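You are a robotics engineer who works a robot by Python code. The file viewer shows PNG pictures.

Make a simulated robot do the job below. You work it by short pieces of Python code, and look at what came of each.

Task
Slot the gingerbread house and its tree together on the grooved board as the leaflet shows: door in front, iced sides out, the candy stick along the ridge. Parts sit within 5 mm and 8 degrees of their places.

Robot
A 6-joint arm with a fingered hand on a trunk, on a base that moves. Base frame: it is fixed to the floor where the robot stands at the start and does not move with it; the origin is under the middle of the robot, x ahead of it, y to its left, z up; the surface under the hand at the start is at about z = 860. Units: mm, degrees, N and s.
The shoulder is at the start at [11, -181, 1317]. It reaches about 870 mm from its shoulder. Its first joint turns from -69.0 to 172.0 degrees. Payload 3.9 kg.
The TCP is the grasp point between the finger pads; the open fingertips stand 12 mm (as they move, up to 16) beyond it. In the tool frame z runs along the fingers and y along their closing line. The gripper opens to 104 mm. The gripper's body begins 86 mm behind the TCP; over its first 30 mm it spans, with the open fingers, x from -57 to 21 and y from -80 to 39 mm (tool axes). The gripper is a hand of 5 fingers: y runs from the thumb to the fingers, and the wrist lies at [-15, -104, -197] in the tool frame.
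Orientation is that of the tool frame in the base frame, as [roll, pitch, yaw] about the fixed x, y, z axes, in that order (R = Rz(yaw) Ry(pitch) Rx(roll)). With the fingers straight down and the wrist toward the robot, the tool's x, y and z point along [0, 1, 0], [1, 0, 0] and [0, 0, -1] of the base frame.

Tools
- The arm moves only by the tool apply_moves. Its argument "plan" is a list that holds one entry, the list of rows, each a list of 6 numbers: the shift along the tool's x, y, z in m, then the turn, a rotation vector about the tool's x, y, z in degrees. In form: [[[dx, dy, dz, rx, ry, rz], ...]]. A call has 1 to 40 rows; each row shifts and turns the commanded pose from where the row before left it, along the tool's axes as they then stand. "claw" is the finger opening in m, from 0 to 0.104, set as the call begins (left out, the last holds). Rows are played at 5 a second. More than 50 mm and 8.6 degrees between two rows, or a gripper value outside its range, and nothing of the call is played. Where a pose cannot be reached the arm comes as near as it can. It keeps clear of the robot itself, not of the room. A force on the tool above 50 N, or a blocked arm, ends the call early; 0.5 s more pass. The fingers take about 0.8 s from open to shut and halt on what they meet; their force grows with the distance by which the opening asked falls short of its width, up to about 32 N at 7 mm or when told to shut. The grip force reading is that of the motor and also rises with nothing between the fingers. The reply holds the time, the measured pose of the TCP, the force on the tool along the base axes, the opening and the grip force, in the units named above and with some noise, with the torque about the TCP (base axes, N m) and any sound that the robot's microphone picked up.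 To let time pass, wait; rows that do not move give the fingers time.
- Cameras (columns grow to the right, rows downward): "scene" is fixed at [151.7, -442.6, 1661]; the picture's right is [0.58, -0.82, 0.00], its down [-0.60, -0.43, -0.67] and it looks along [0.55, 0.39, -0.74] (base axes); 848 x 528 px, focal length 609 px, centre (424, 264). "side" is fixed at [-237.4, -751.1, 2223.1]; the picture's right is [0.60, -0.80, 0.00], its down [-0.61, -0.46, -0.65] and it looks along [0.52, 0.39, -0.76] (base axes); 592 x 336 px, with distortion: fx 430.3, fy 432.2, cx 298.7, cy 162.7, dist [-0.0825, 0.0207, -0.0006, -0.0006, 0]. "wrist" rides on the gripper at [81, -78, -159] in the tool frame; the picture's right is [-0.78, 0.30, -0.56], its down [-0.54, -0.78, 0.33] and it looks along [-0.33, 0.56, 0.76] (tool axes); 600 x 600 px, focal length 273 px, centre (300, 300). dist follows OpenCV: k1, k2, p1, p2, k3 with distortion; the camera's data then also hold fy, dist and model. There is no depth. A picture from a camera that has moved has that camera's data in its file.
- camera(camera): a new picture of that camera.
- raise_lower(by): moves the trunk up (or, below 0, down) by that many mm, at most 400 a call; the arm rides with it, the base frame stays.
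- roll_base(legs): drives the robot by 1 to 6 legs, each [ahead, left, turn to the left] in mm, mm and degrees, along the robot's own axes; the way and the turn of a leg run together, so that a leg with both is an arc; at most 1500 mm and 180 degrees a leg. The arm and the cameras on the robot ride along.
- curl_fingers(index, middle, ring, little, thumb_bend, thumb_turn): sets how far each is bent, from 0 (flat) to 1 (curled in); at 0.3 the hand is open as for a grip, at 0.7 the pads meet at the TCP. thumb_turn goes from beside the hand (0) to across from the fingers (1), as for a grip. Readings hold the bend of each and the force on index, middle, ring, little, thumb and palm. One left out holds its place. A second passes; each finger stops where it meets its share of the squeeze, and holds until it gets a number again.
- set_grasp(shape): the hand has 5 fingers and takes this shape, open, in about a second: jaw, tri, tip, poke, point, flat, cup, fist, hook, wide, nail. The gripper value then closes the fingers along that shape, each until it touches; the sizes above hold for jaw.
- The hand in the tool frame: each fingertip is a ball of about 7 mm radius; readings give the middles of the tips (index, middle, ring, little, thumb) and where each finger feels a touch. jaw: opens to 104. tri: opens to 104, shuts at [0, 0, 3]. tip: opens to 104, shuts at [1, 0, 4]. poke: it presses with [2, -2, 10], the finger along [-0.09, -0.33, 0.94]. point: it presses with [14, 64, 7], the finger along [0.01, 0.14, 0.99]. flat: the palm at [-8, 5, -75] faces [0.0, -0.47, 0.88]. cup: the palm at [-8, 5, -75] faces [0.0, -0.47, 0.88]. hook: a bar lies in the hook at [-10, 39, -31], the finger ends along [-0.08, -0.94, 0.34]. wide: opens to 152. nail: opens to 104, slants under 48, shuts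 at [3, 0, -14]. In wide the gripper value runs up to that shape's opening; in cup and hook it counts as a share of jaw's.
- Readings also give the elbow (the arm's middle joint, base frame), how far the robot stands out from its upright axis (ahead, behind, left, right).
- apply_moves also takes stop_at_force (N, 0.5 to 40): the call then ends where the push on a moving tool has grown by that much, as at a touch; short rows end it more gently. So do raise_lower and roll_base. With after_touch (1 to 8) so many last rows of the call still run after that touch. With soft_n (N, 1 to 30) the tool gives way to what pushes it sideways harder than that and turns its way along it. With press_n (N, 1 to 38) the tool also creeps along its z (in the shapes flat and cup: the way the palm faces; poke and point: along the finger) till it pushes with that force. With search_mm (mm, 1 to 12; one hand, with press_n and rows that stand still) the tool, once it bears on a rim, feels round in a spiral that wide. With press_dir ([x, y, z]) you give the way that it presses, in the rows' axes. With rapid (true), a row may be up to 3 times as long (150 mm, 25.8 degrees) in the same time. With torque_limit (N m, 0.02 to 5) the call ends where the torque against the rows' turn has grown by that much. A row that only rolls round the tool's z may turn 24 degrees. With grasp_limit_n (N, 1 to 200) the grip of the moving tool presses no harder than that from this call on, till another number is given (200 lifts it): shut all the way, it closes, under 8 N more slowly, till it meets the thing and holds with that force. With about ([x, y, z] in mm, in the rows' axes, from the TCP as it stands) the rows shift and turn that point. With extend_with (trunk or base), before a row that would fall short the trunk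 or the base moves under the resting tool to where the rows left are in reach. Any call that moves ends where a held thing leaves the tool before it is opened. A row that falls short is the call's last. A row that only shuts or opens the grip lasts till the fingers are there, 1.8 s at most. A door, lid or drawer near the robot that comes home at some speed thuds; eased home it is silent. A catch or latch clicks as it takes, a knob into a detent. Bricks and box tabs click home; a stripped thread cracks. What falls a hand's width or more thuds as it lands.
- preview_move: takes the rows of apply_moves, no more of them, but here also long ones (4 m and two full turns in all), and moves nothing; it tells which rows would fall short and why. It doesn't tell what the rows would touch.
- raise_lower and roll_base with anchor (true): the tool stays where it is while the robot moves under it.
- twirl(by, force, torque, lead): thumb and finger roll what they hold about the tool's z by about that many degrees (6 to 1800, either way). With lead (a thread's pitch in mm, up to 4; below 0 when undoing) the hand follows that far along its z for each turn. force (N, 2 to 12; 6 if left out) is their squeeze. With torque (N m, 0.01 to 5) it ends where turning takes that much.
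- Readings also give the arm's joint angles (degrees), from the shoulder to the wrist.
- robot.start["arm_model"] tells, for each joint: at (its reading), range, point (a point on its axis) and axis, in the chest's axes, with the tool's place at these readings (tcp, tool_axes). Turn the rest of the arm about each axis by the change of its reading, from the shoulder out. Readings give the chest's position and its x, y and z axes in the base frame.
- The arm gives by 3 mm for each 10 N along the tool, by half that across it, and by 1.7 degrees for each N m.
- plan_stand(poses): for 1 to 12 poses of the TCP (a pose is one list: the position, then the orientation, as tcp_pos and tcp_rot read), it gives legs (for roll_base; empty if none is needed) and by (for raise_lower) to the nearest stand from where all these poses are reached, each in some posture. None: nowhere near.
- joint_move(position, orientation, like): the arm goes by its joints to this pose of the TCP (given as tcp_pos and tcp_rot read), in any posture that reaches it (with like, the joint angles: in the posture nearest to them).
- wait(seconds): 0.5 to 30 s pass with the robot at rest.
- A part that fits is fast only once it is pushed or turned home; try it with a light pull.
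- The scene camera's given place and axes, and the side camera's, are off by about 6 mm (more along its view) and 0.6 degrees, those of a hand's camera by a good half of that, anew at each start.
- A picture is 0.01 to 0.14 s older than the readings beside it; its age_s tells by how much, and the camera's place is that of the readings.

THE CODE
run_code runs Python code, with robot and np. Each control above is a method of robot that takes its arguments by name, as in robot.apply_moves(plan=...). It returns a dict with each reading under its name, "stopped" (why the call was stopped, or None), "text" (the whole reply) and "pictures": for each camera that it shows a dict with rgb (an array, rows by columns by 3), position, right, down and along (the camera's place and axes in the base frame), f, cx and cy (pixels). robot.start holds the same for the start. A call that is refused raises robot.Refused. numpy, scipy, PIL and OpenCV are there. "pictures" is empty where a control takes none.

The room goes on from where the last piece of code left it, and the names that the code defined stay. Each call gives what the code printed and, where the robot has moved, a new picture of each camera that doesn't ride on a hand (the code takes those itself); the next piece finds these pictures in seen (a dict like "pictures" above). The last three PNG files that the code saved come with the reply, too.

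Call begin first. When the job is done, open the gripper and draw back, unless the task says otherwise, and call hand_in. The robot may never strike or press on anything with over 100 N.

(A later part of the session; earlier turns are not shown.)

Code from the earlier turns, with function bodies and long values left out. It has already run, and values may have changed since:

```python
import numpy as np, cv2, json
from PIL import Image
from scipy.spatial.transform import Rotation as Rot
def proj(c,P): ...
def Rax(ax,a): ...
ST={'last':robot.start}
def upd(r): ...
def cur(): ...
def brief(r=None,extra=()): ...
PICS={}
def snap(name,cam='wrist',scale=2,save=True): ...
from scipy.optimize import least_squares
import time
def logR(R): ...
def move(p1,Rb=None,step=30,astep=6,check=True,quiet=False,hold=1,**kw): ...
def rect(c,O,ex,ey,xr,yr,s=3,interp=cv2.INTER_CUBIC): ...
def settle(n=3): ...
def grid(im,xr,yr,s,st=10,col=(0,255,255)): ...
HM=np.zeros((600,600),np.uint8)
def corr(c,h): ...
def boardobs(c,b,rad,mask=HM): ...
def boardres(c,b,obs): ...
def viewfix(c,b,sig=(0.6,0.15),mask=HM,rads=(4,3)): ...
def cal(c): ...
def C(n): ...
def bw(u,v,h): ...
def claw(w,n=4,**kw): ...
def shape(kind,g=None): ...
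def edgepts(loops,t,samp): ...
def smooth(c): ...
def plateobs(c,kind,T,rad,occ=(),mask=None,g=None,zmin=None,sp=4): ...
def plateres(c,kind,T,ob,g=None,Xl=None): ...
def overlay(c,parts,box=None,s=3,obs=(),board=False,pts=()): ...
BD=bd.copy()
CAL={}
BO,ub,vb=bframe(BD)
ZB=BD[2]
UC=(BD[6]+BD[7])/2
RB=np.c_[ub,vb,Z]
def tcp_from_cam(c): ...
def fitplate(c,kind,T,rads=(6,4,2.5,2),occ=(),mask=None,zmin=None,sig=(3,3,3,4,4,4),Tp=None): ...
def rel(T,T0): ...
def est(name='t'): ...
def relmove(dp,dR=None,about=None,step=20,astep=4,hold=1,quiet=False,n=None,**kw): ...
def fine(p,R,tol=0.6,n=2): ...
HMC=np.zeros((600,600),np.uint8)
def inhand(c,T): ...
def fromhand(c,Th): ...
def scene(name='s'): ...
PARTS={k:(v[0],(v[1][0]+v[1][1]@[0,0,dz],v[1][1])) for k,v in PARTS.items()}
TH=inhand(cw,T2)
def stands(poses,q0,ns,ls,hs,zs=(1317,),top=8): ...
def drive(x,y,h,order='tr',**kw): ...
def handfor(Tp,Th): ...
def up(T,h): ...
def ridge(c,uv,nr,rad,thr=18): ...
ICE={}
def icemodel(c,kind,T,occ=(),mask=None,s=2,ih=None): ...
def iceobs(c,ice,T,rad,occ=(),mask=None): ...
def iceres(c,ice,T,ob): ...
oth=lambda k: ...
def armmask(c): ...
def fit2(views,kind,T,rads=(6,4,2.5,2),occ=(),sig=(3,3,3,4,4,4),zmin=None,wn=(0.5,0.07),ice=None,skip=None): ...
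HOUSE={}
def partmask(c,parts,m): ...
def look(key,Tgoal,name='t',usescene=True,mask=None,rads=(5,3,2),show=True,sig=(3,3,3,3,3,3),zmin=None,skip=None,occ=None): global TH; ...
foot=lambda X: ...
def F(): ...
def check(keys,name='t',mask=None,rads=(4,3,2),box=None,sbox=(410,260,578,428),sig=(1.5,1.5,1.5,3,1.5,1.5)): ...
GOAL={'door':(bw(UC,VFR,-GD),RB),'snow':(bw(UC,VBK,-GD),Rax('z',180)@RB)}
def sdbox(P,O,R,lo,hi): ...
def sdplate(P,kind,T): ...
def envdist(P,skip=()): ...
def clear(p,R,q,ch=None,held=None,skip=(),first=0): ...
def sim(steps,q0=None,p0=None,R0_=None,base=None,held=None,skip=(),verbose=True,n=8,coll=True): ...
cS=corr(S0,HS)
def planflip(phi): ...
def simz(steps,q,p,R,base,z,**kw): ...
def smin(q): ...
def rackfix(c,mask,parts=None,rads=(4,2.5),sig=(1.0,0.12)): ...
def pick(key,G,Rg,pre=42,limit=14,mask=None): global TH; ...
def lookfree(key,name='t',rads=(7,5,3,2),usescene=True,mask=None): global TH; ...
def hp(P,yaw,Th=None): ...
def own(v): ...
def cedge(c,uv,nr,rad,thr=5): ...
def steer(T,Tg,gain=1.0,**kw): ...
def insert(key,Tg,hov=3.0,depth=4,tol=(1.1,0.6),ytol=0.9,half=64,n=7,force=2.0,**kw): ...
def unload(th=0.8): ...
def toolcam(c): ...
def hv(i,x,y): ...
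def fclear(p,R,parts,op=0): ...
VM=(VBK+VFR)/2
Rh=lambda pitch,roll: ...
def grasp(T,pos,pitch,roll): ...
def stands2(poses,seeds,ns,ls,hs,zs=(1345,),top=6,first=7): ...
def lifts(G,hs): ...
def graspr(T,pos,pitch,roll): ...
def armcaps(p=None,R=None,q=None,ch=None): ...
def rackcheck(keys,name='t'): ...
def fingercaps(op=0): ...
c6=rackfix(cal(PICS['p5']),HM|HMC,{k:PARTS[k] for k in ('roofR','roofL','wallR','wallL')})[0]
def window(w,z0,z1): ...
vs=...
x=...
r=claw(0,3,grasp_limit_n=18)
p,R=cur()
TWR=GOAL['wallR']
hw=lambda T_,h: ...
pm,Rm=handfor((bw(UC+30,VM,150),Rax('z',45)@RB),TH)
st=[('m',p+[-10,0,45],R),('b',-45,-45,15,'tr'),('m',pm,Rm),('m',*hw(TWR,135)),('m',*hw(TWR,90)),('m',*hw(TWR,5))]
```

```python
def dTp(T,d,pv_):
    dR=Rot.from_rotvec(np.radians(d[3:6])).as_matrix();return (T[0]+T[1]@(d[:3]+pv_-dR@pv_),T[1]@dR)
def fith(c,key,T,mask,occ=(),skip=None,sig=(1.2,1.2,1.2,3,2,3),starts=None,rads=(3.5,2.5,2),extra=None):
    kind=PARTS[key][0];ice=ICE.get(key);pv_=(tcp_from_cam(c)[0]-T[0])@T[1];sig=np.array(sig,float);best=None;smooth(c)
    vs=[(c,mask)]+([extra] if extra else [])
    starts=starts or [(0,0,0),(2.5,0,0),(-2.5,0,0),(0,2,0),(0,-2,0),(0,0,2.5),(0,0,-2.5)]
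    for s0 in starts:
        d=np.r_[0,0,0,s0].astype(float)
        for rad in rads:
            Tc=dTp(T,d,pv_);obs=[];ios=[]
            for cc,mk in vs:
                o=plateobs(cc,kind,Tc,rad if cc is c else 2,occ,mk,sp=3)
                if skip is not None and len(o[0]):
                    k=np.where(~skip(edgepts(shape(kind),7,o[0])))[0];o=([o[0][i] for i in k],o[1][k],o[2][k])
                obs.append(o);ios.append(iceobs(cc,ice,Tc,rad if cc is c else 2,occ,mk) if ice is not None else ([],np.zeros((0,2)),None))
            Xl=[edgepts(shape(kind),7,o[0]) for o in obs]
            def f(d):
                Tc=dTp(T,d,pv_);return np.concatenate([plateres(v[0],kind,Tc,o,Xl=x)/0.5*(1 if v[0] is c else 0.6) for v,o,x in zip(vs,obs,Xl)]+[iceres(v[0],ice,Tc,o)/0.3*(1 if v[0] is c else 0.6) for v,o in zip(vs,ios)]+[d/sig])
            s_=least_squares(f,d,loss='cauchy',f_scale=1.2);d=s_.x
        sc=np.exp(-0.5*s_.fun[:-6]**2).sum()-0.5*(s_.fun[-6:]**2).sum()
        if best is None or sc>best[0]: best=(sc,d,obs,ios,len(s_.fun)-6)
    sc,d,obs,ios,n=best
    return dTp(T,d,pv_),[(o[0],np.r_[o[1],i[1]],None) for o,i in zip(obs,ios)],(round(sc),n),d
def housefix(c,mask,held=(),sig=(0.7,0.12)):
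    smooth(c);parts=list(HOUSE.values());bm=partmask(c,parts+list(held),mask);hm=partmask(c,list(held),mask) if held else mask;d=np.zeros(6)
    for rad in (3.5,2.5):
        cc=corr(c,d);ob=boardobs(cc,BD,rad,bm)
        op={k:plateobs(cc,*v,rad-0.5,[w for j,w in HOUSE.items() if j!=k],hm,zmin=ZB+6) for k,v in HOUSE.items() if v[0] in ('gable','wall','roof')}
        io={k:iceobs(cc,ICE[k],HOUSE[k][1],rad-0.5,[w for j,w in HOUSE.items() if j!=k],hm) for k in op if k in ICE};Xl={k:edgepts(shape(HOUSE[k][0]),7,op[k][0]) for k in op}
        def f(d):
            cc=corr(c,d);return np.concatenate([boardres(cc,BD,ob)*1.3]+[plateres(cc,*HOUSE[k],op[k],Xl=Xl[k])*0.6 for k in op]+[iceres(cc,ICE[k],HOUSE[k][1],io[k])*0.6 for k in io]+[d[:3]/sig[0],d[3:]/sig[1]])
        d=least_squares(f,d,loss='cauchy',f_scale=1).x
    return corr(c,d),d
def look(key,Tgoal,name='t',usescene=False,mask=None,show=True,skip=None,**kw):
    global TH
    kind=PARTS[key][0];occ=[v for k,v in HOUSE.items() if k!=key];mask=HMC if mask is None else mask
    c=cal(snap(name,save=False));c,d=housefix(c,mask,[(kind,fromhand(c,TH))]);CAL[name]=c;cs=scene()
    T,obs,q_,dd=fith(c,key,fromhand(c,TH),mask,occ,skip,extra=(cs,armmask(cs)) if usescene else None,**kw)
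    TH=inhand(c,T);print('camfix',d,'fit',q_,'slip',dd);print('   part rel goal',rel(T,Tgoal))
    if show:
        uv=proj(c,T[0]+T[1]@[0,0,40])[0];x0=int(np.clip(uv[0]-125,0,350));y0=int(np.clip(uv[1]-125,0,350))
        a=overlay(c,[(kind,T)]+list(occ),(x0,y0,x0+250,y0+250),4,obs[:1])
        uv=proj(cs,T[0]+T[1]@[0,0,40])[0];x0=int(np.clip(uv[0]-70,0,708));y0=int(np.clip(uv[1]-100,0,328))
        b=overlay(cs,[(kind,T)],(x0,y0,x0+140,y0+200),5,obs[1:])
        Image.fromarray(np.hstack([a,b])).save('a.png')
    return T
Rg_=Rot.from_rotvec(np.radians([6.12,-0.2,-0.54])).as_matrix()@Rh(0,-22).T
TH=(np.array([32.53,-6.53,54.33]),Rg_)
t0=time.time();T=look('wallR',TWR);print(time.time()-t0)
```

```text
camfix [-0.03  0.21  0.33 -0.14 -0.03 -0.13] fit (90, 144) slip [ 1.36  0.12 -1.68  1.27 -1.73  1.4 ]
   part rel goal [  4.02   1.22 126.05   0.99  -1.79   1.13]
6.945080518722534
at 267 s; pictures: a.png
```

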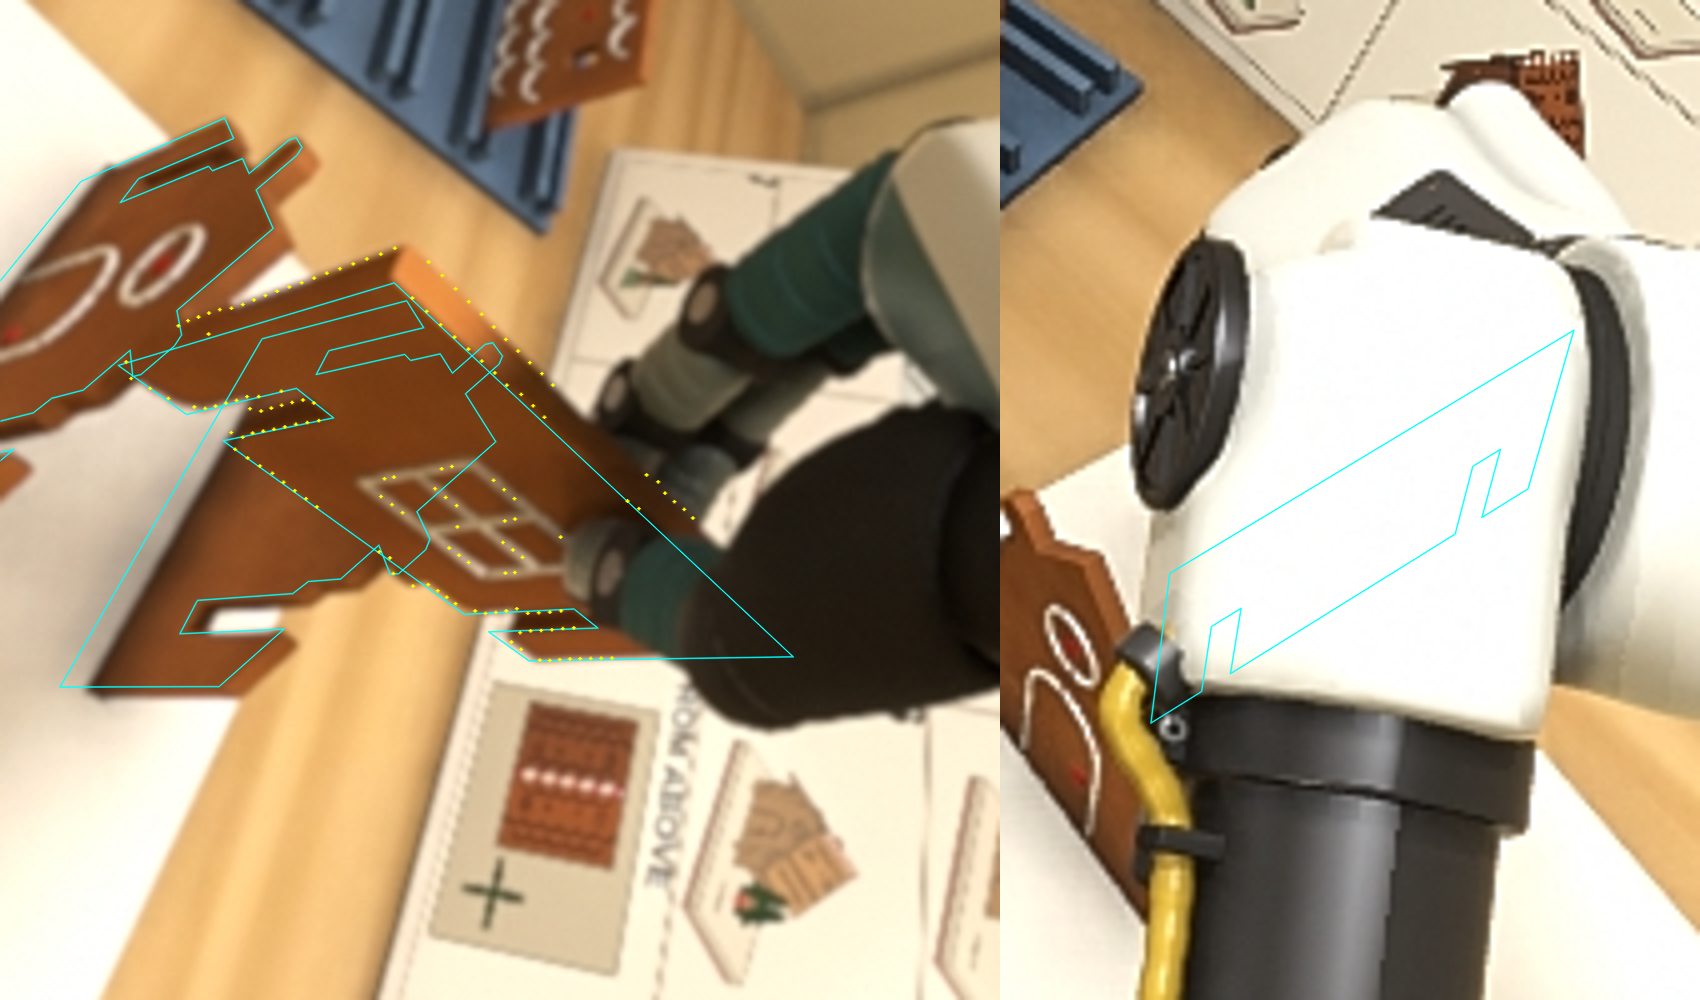

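```python
relmove(ub*55-vb*10,step=12);relmove([0,0,-25],step=12);settle(2)
TH=(np.array([32.53,-6.53,54.33]),Rg_)
T=look('wallR',TWR,name='c1',sig=(0.8,0.8,0.8,3,2,3))
c=CAL['c1'];hm=partmask(c,[('wall',T)],HMC);cs=scene()
for k in ('door','snow'):
    T2,cw,obs,q_,dc=fit2([(c,hm),(cs,armmask(cs))],'gable',HOUSE[k][1],(3,2),[v for j,v in HOUSE.items() if j!=k],sig=(1,0.7,0.4,1,0.1,0.5),wn=(0.2,0.03),zmin=ZB+5,ice=ICE[k]);print(k,rel(T2,GOAL[k]),q_)
Image.fromarray(grid(rect(c,T[0]-T[1][:,1]*3.5,T[1][:,0],T[1][:,2],(-70,70),(-10,80),8),(-70,70),(-10,80),8)).save('b.png')
```

```text
t 268.4 pos [530.9, -356.6, 1073.7] rot [173.6, 21.8, 156.7] F [-0.1, 0.0, -1.6] M [-0.03, 0.01, -0.03] w 0.1 g 17.9 ff [9.3, 7.8, 0.0, 0.0, 17.1, 0.1] stop None
t 269.4 pos [531.7, -357.8, 1048.7] rot [173.8, 21.9, 156.8] F [0.7, 0.5, -0.7] M [0.01, 0.0, 0.01] w 0.1 g 18.0 ff [9.2, 7.8, 0.1, 0.1, 17.0, 0.0] stop None
camfix [-0.03  0.02  0.11 -0.04 -0.04  0.  ] fit (83, 140) slip [ 0.54 -0.87 -0.48  1.12 -1.93  2.94]
   part rel goal [ -6.34 -55.69 102.24   0.89  -2.04   2.66]
door [ 0.16  0.73 -0.01  0.13 -0.04 -0.  ] [(130, 0.29), (180, 0.24), (56, 0.11), (64, 0.1)]
snow [ 0.06 -0.82  0.08 -0.13  0.02 -0.2 ] [(70, 0.32), (61, 0.25), (0, 0), (0, 0)]
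at 270 s; pictures: scene, side, a.png, b.png
```

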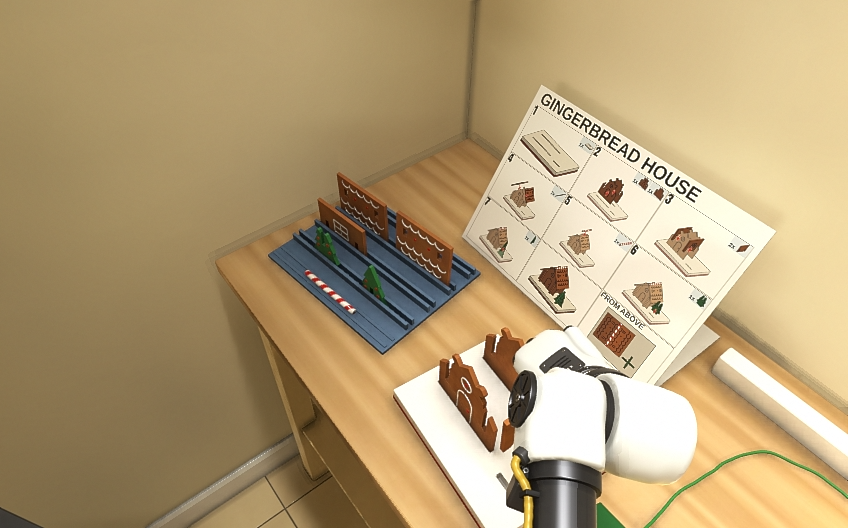

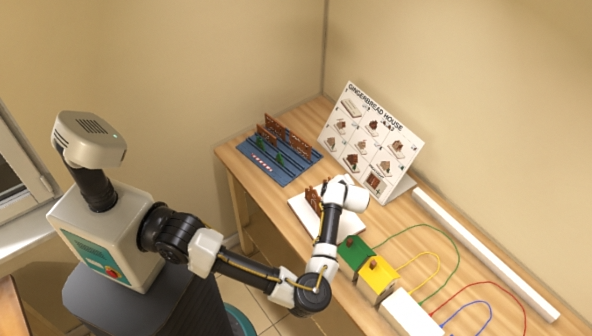

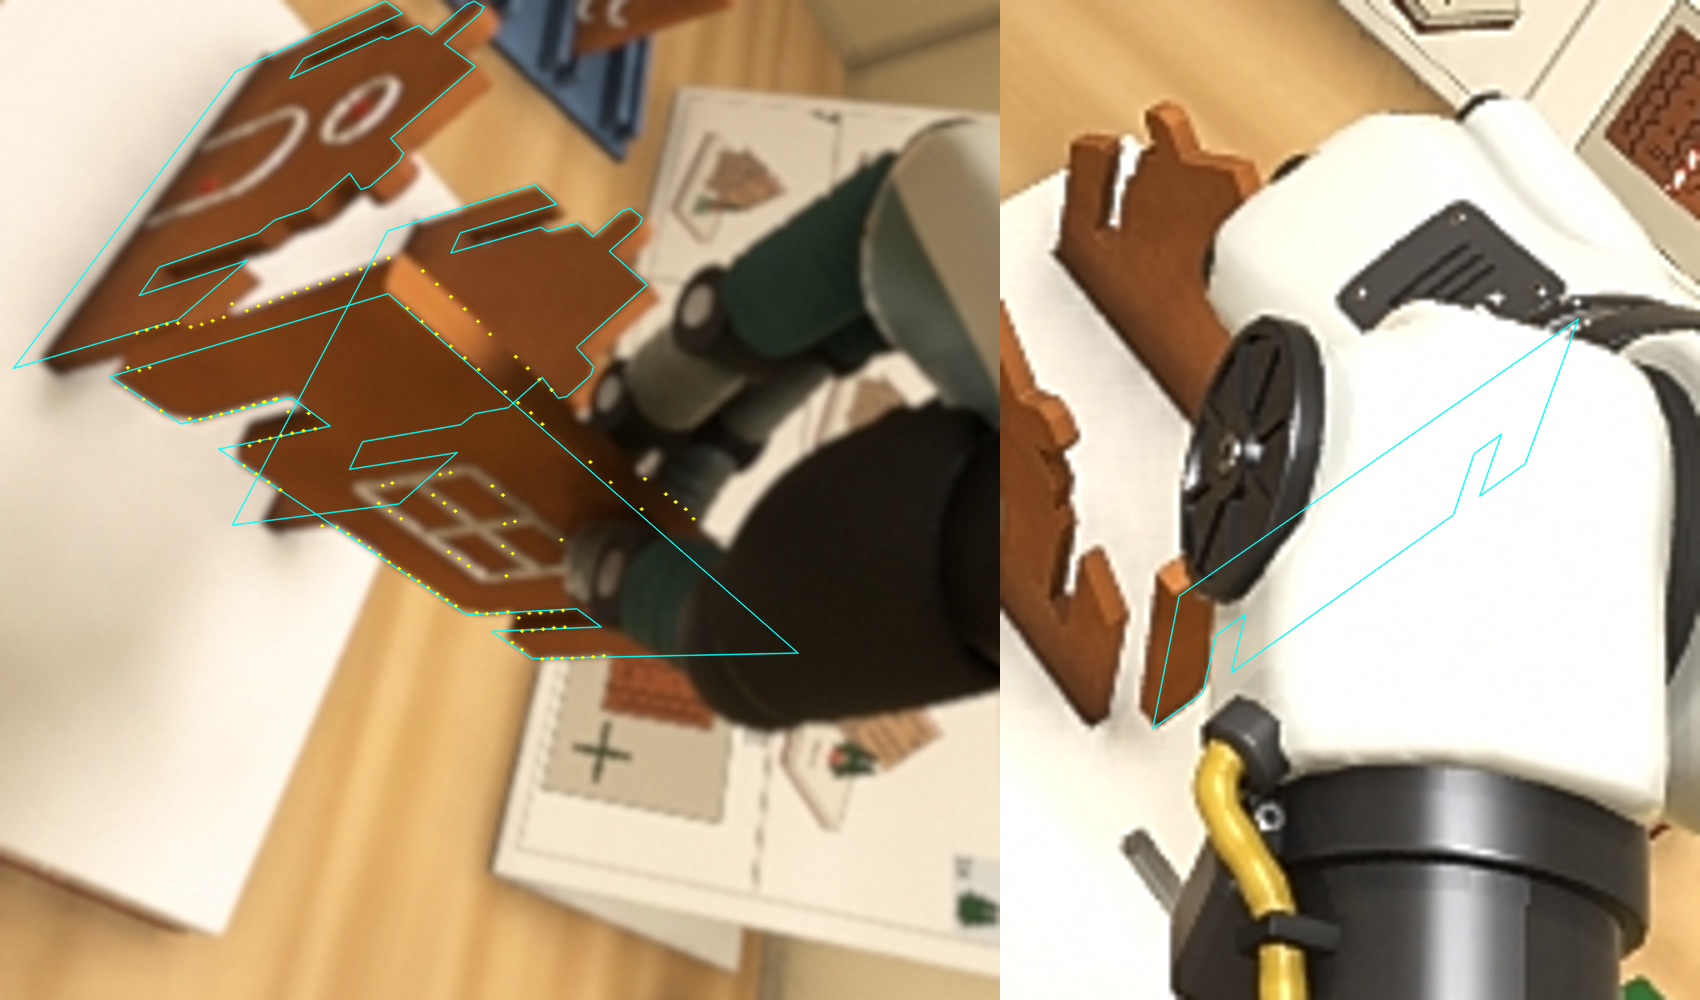

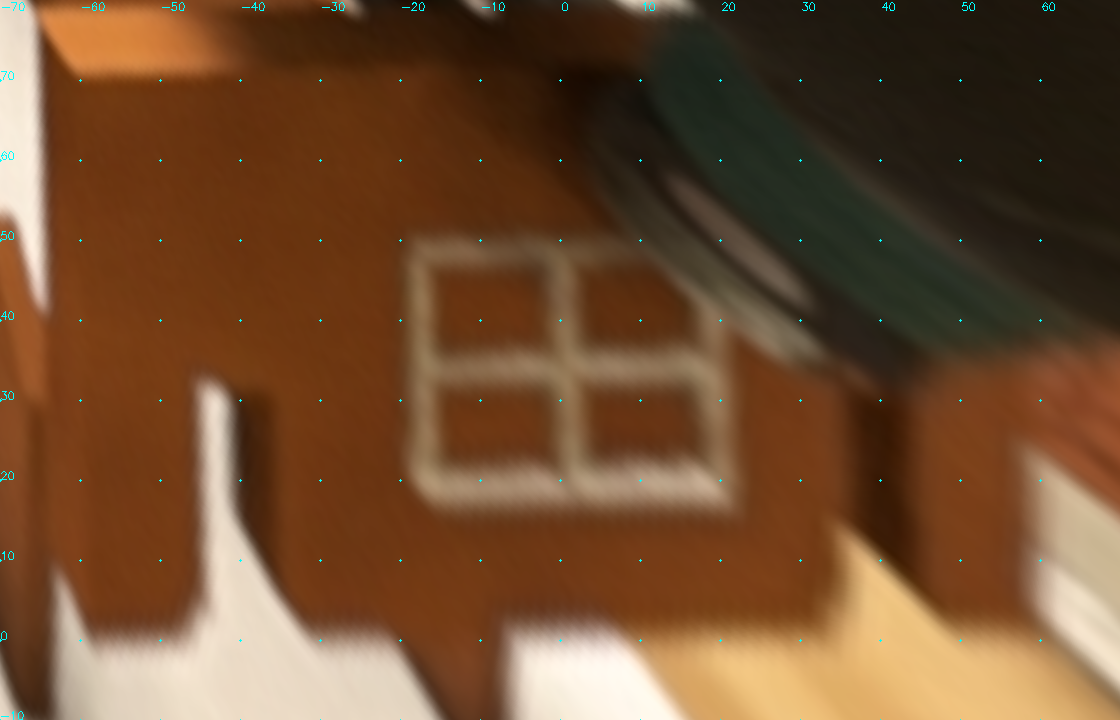

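```python
HOUSE['door']=('gable',(GOAL['door'][0]+vb*0.7,RB));HOUSE['snow']=('gable',(GOAL['snow'][0]+vb*0.75,GOAL['snow'][1]))
GOAL['wallR']=(bw(UC+44,VM+0.7,0),Rax('z',90)@RB);GOAL['wallL']=(bw(UC-44,VM+0.7,0),Rax('z',-90)@RB);TWR=GOAL['wallR']
def off(T,d): return (T[0]+T[1]@np.array(d,float),T[1])
steer(T,off(TWR,[0,-10,95]),step=10);settle(1)
T=look('wallR',TWR,show=False,sig=(0.7,0.7,0.7,2,1.5,2))
steer(T,off(TWR,[0,-1,80]),step=5);settle(1)
T=look('wallR',TWR,sig=(0.7,0.7,0.7,2,1.5,2));print(F())
```

```text
camfix [ 0.72  0.05  0.28 -0.    0.01 -0.04] fit (85, 140) slip [-0.16 -0.02 -0.27 -0.65  0.15  0.59]
   part rel goal [  0.25 -10.67  94.28  -0.58  -0.06   0.96]
camfix [-0.16 -0.38  0.49 -0.06 -0.   -0.02] fit (84, 130) slip [-0.56  0.   -0.08 -0.02 -0.03 -0.53]
   part rel goal [-0.74 -0.49 80.05  0.16  0.28 -0.79]
[ 0.   -0.05 -0.7 ]
at 275 s; pictures: scene, side, a.png
```

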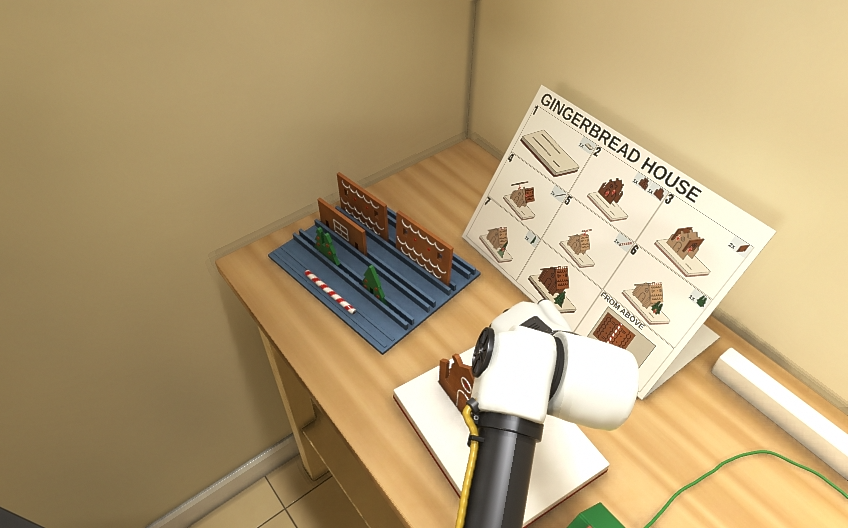

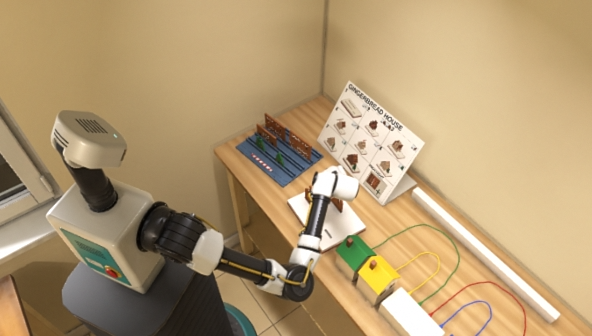

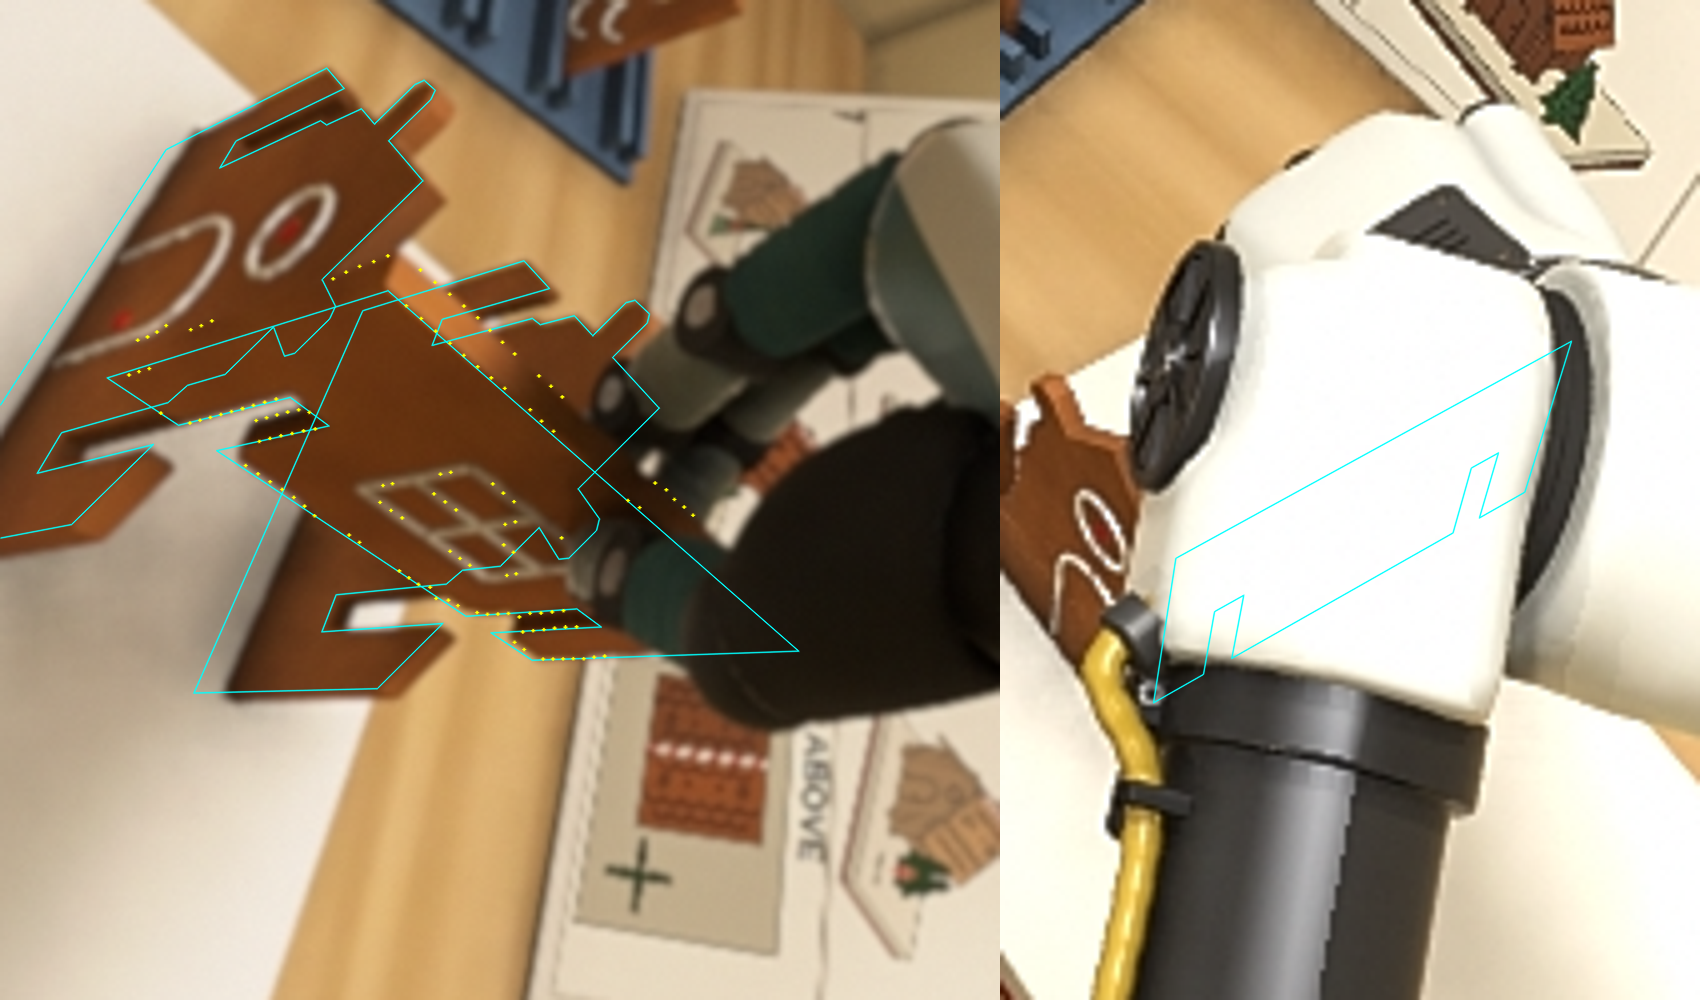

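```python
SG=(0.6,0.6,0.6,2,1.5,2)
def stage(key,Tg,d,force=2.0,step=3,gain=1.0,**kw):
    global T
    e=rel(T,Tg);steer(T,off(Tg,[d[0],d[1],e[2]]),gain=gain,hold=0)
    r=relmove(Tg[1]@[0,0,d[2]-e[2]],step=step,stop_at_force=force,quiet=True);f_=F()
    print('stage',d,'stop' if r['stopped'] else '','F',f_@Tg[1],'ff',ST['last']['finger forces'])
    T=look(key,Tg,sig=SG,**kw);return r['stopped'] is None
ok=stage('wallR',TWR,[0,0.3,47],show=False)
if ok: ok=stage('wallR',TWR,[0,0.5,33],step=2)
```

```text
stage [0, 0.3, 47]  F [ 0.02  0.02 -0.56] ff [10.6, 7.6, 0.1, 0.0, 18.1, 0.0]
camfix [-0.6  -0.23  0.32 -0.07 -0.01 -0.03] fit (79, 135) slip [-0.94 -0.85  0.62  0.89  1.39  1.  ]
   part rel goal [-1.71 -0.04 48.25  0.8   1.34  1.15]
stage [0, 0.5, 33]  F [ 0.03 -0.43  0.04] ff [10.0, 7.3, 0.0, 0.0, 17.7, 0.0]
camfix [-0.92  0.46  0.21 -0.01  0.17  0.12] fit (55, 109) slip [-3.27  0.01  0.01 -0.28 -0.53 -0.78]
   part rel goal [-2.14 -0.25 31.16 -0.16 -0.63 -0.88]
at 282 s; pictures: scene, side, a.png
```

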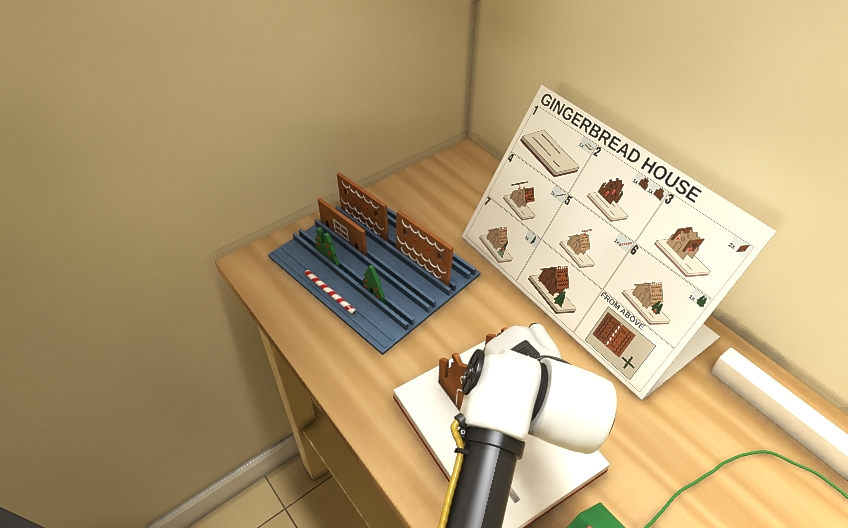

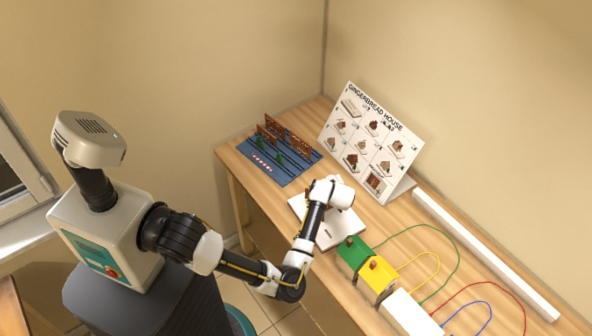

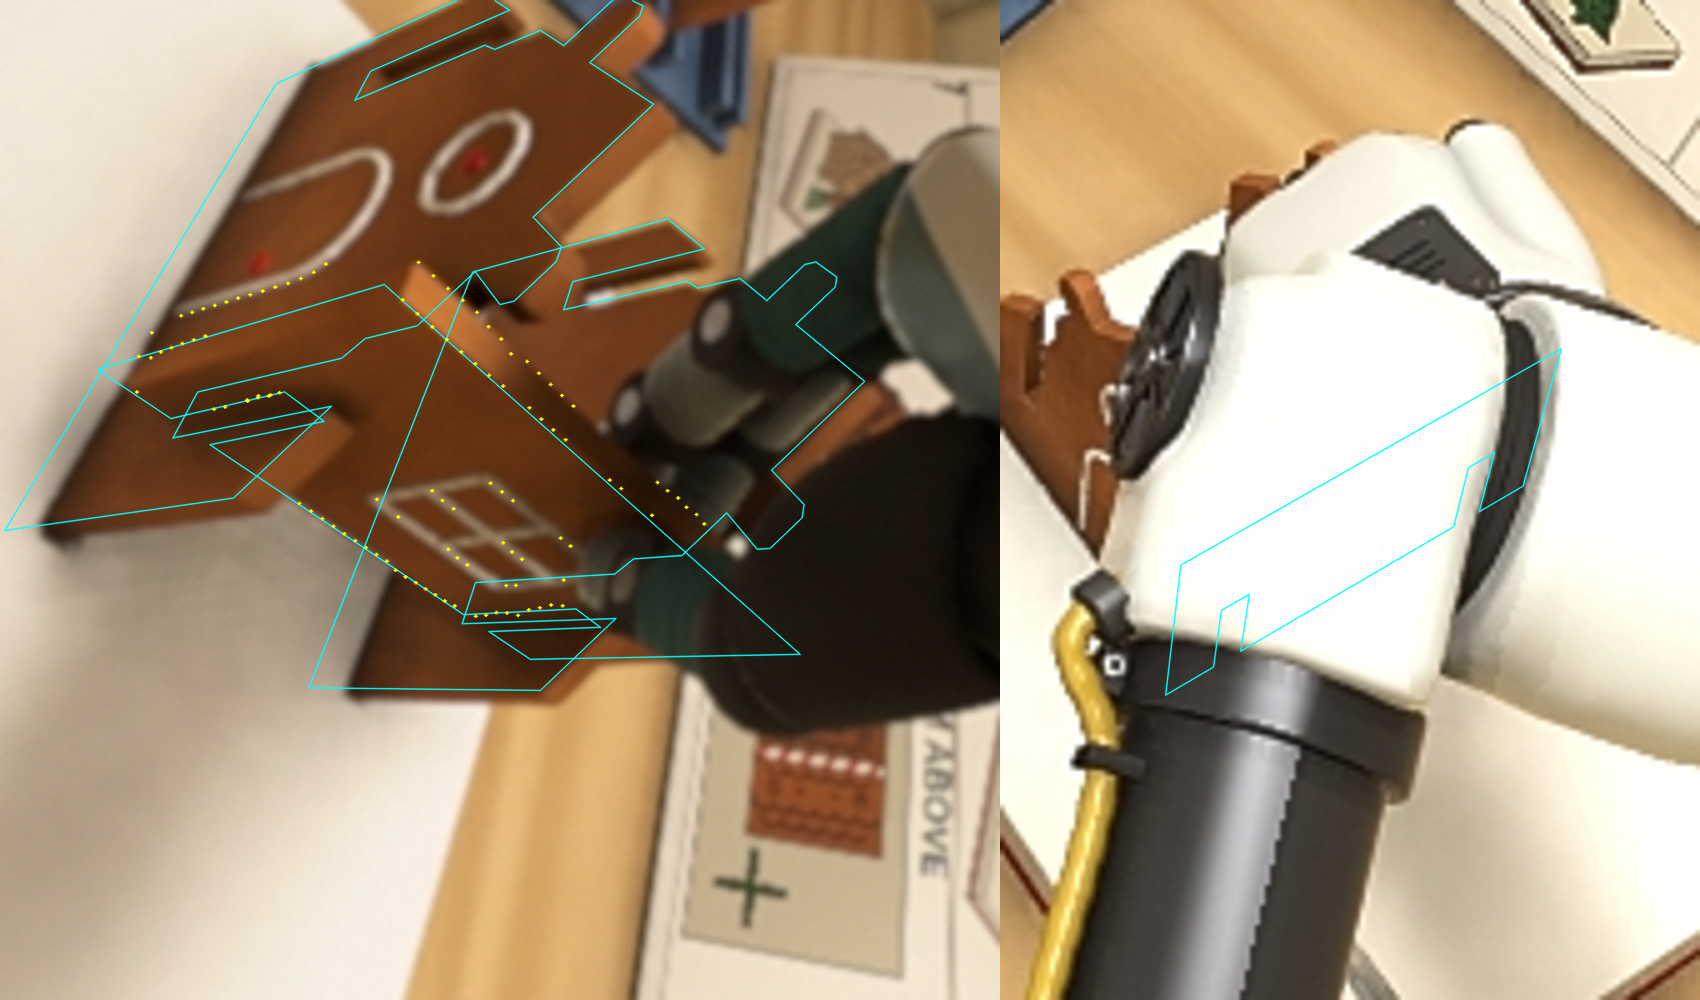

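```python
c1=CAL['c1'];T0=fromhand(c1,(np.array([32.53,-6.53,54.33]),Rg_))
T1,_,q_,dd=fith(c1,'wallR',T0,HMC,list(HOUSE.values()),sig=(0.8,0.8,0.8,3,2,3));THref=inhand(c1,T1);print(q_,dd)
def lookr(key,Tg,**kw):
    global TH
    TH=THref;kw.setdefault('sig',(0.45,0.45,0.45,2,1.2,2));return look(key,Tg,**kw)
T=lookr('wallR',TWR,skip=lambda X:(X[:,0]<-55)&(X[:,2]<60))
```

```text
(83, 140) [ 0.54 -0.87 -0.48  1.12 -1.93  2.94]
camfix [-0.85  0.53  0.33 -0.    0.13  0.12] fit (52, 88) slip [-0.03 -0.35 -0.09 -0.55  1.31  0.78]
   part rel goal [ 2.47 -0.41 30.77 -0.66 -0.26 -0.37]
at 282 s; pictures: a.png
```

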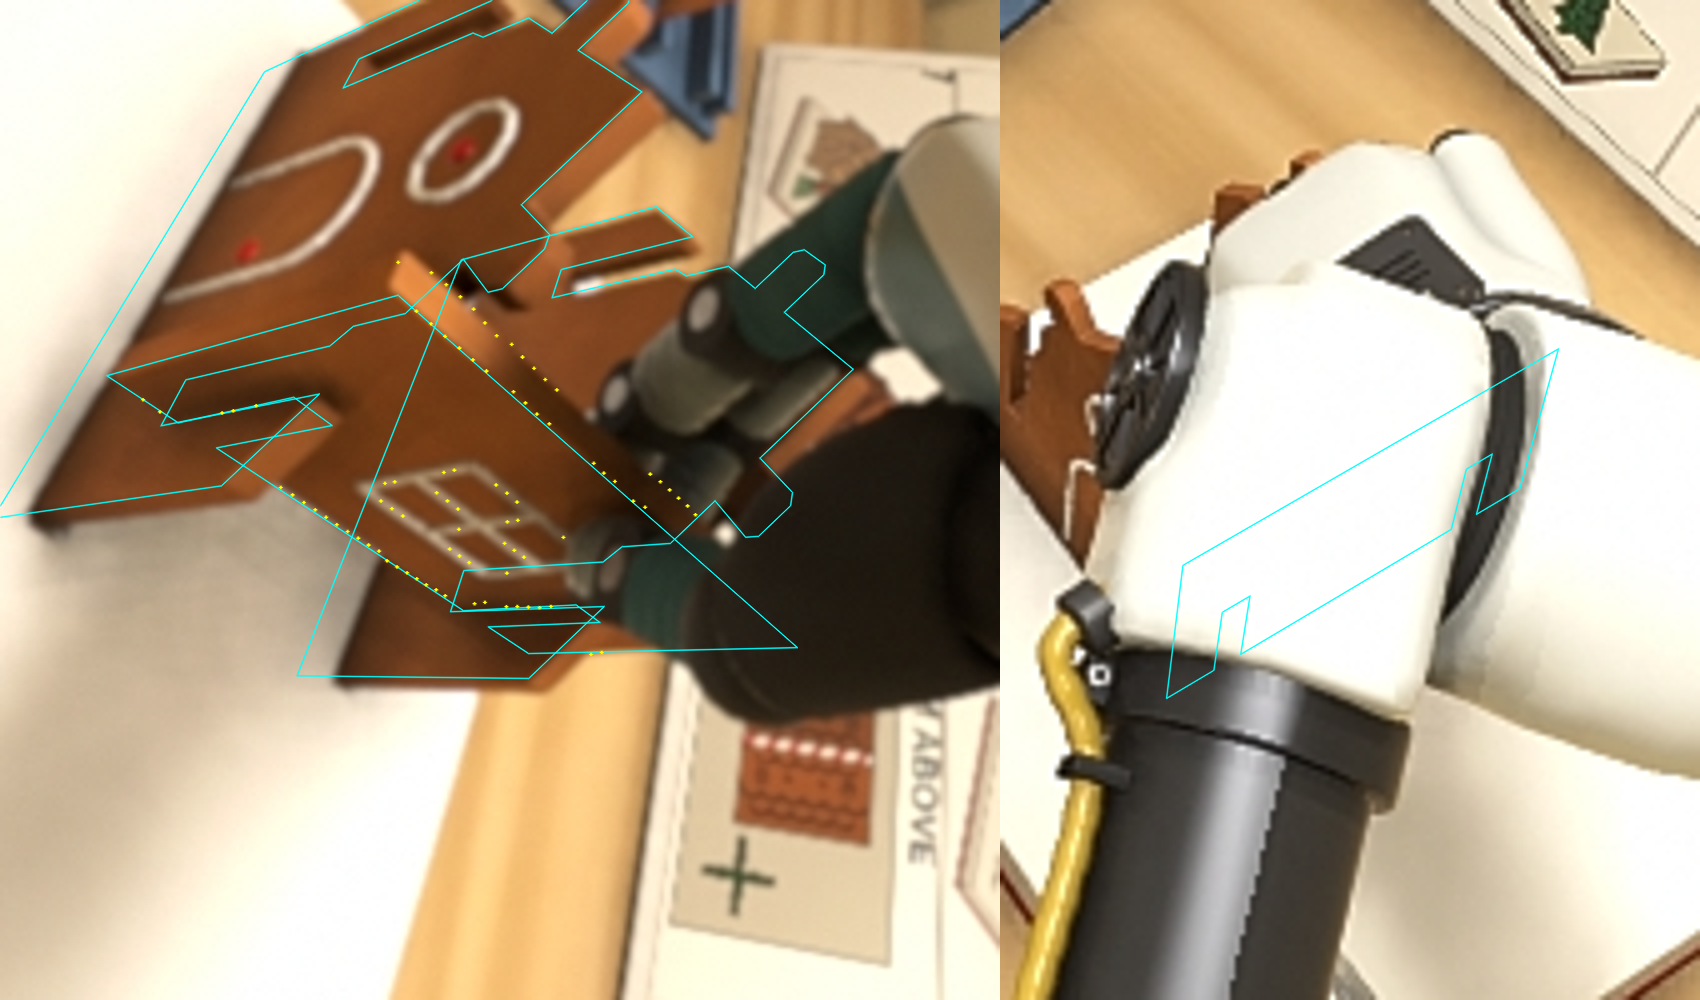

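```python
relmove(TWR[1]@[-0.9,0.2,0],quiet=True)
r=relmove([0,0,-14],step=1.5,stop_at_force=2);print(F()@TWR[1])
T=lookr('wallR',TWR,skip=lambda X:(X[:,0]<-55)&(X[:,2]<30))
```

```text
t 285.7 pos [563.4, -308.9, 965.4] rot [175.1, 21.5, 153.5] F [-0.2, 0.0, -0.4] M [-0.05, 0.02, 0.04] w 0.5 g 17.6 ff [9.7, 7.7, 0.0, 0.0, 17.6, 0.0] stop None
[-0.44 -0.35 -0.42]
camfix [-4.12 -0.09  0.49 -0.02  0.52 -0.49] fit (65, 102) slip [ 0.25 -0.14  0.2  -0.17  2.47  1.02]
   part rel goal [ 0.23  0.56 16.92 -0.42  0.2   0.11]
at 286 s; pictures: scene, side, a.png
```

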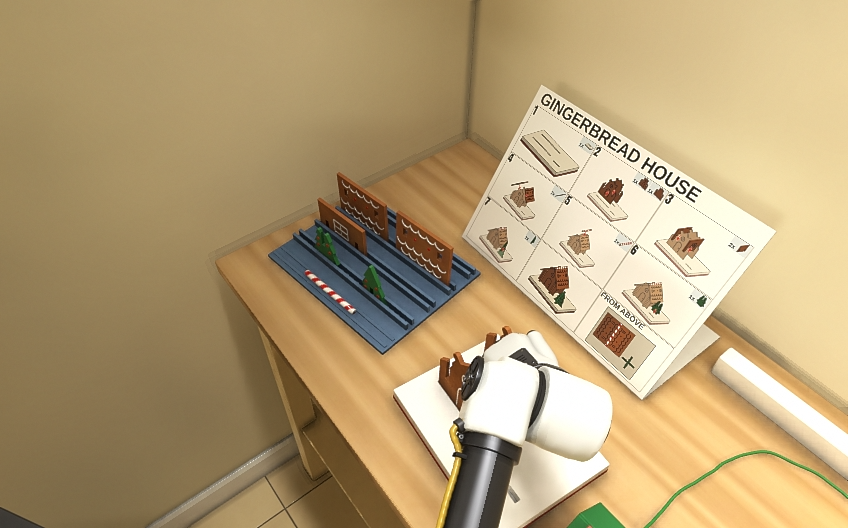

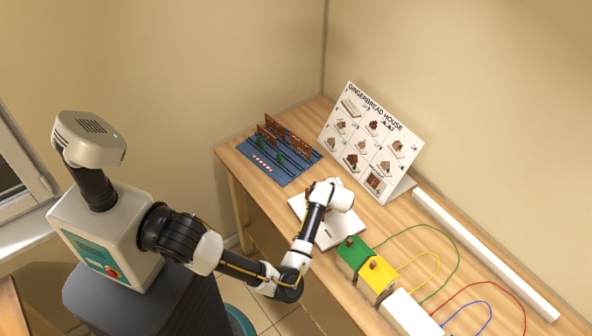

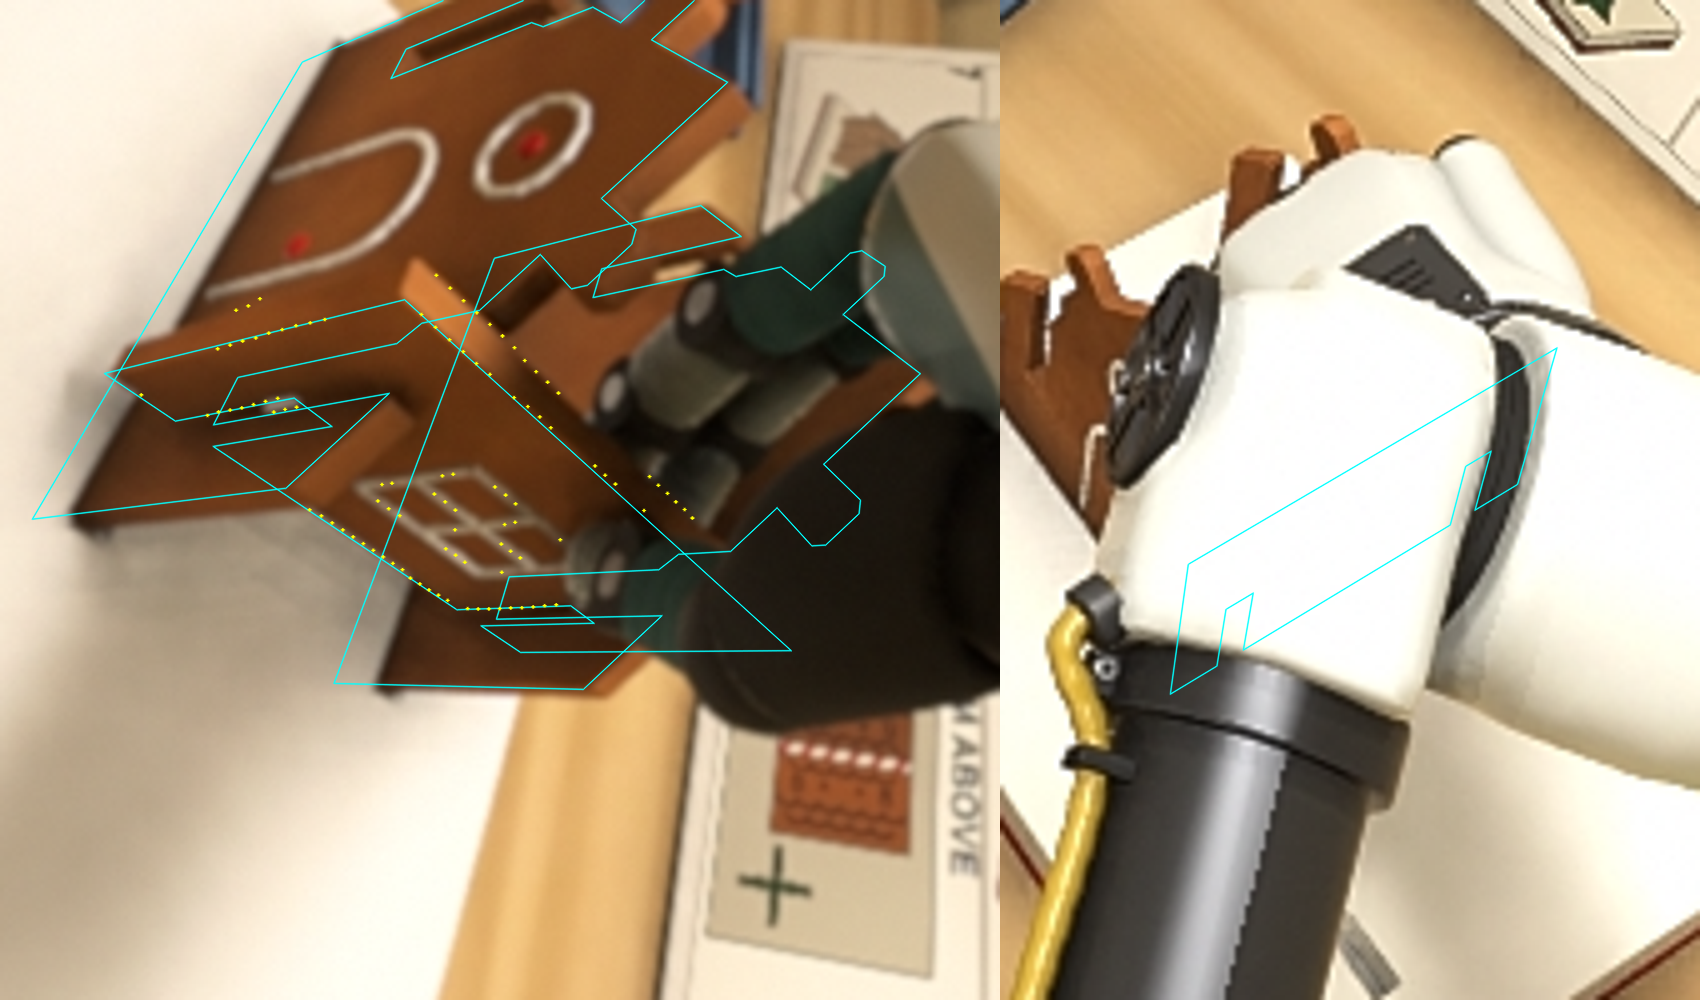

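```python
def gables(held=(),mask=None,name='t',keys=('door','snow'),store=True):
    mask=HMC if mask is None else mask
    c=cal(snap(name,save=False));smooth(c);hl=[(k,fromhand(c,Th)) for k,Th in held]
    d,e=viewfix(c,BD,sig=(0.6,0.1),mask=partmask(c,list(HOUSE.values())+hl,mask));c=corr(c,d);cs=scene();am=armmask(cs);print('board fix',d)
    for k in keys:
        T2,cw,obs,q_,dc=fit2([(c,mask),(cs,am)],'gable',HOUSE[k][1],(6,4,3,2),[v for j,v in HOUSE.items() if j!=k]+hl,sig=(0.7,0.7,0.2,2.5,0.1,0.5),wn=(0.3,0.04),zmin=ZB+5,ice=ICE[k]);print(k,rel(T2,GOAL[k]),q_)
        if store: HOUSE[k]=('gable',T2)
    Image.fromarray(overlay(c,[HOUSE[k] for k in keys],(120,180,420,480),4)).save('a.png')
    return c
c=gables([('wall',TH)]);p,R=tcp_from_cam(c)
for dz_ in (0,8,12,15,17): print(dz_,[fclear(p-[0,0,dz_],R,{k:HOUSE[k] for k in ('door','snow')},op) for op in (0,10)])
```

```text
board fix [-1.09 -0.04  0.94 -0.09 -0.05 -0.01]
door [-1.31  0.45  0.12 -1.33 -0.06 -0.25] [(128, 0.27), (84, 0.21), (69, 0.13), (25, 0.09)]
snow [ 1.17 -1.13  0.03  1.06  0.01 -0.09] [(20, 0.21), (10, 0.1), (0, 0), (0, 0)]
0 [(11.3, 'snow', 2), (11.1, 'snow', 2)]
8 [(9.6, 'door', 1), (10.1, 'door', 1)]
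12 [(7.4, 'snow', 4), (7.4, 'snow', 4)]
15 [(4.5, 'snow', 4), (4.5, 'snow', 4)]
17 [(2.6, 'snow', 4), (2.6, 'snow', 4)]
at 286 s; pictures: a.png
```

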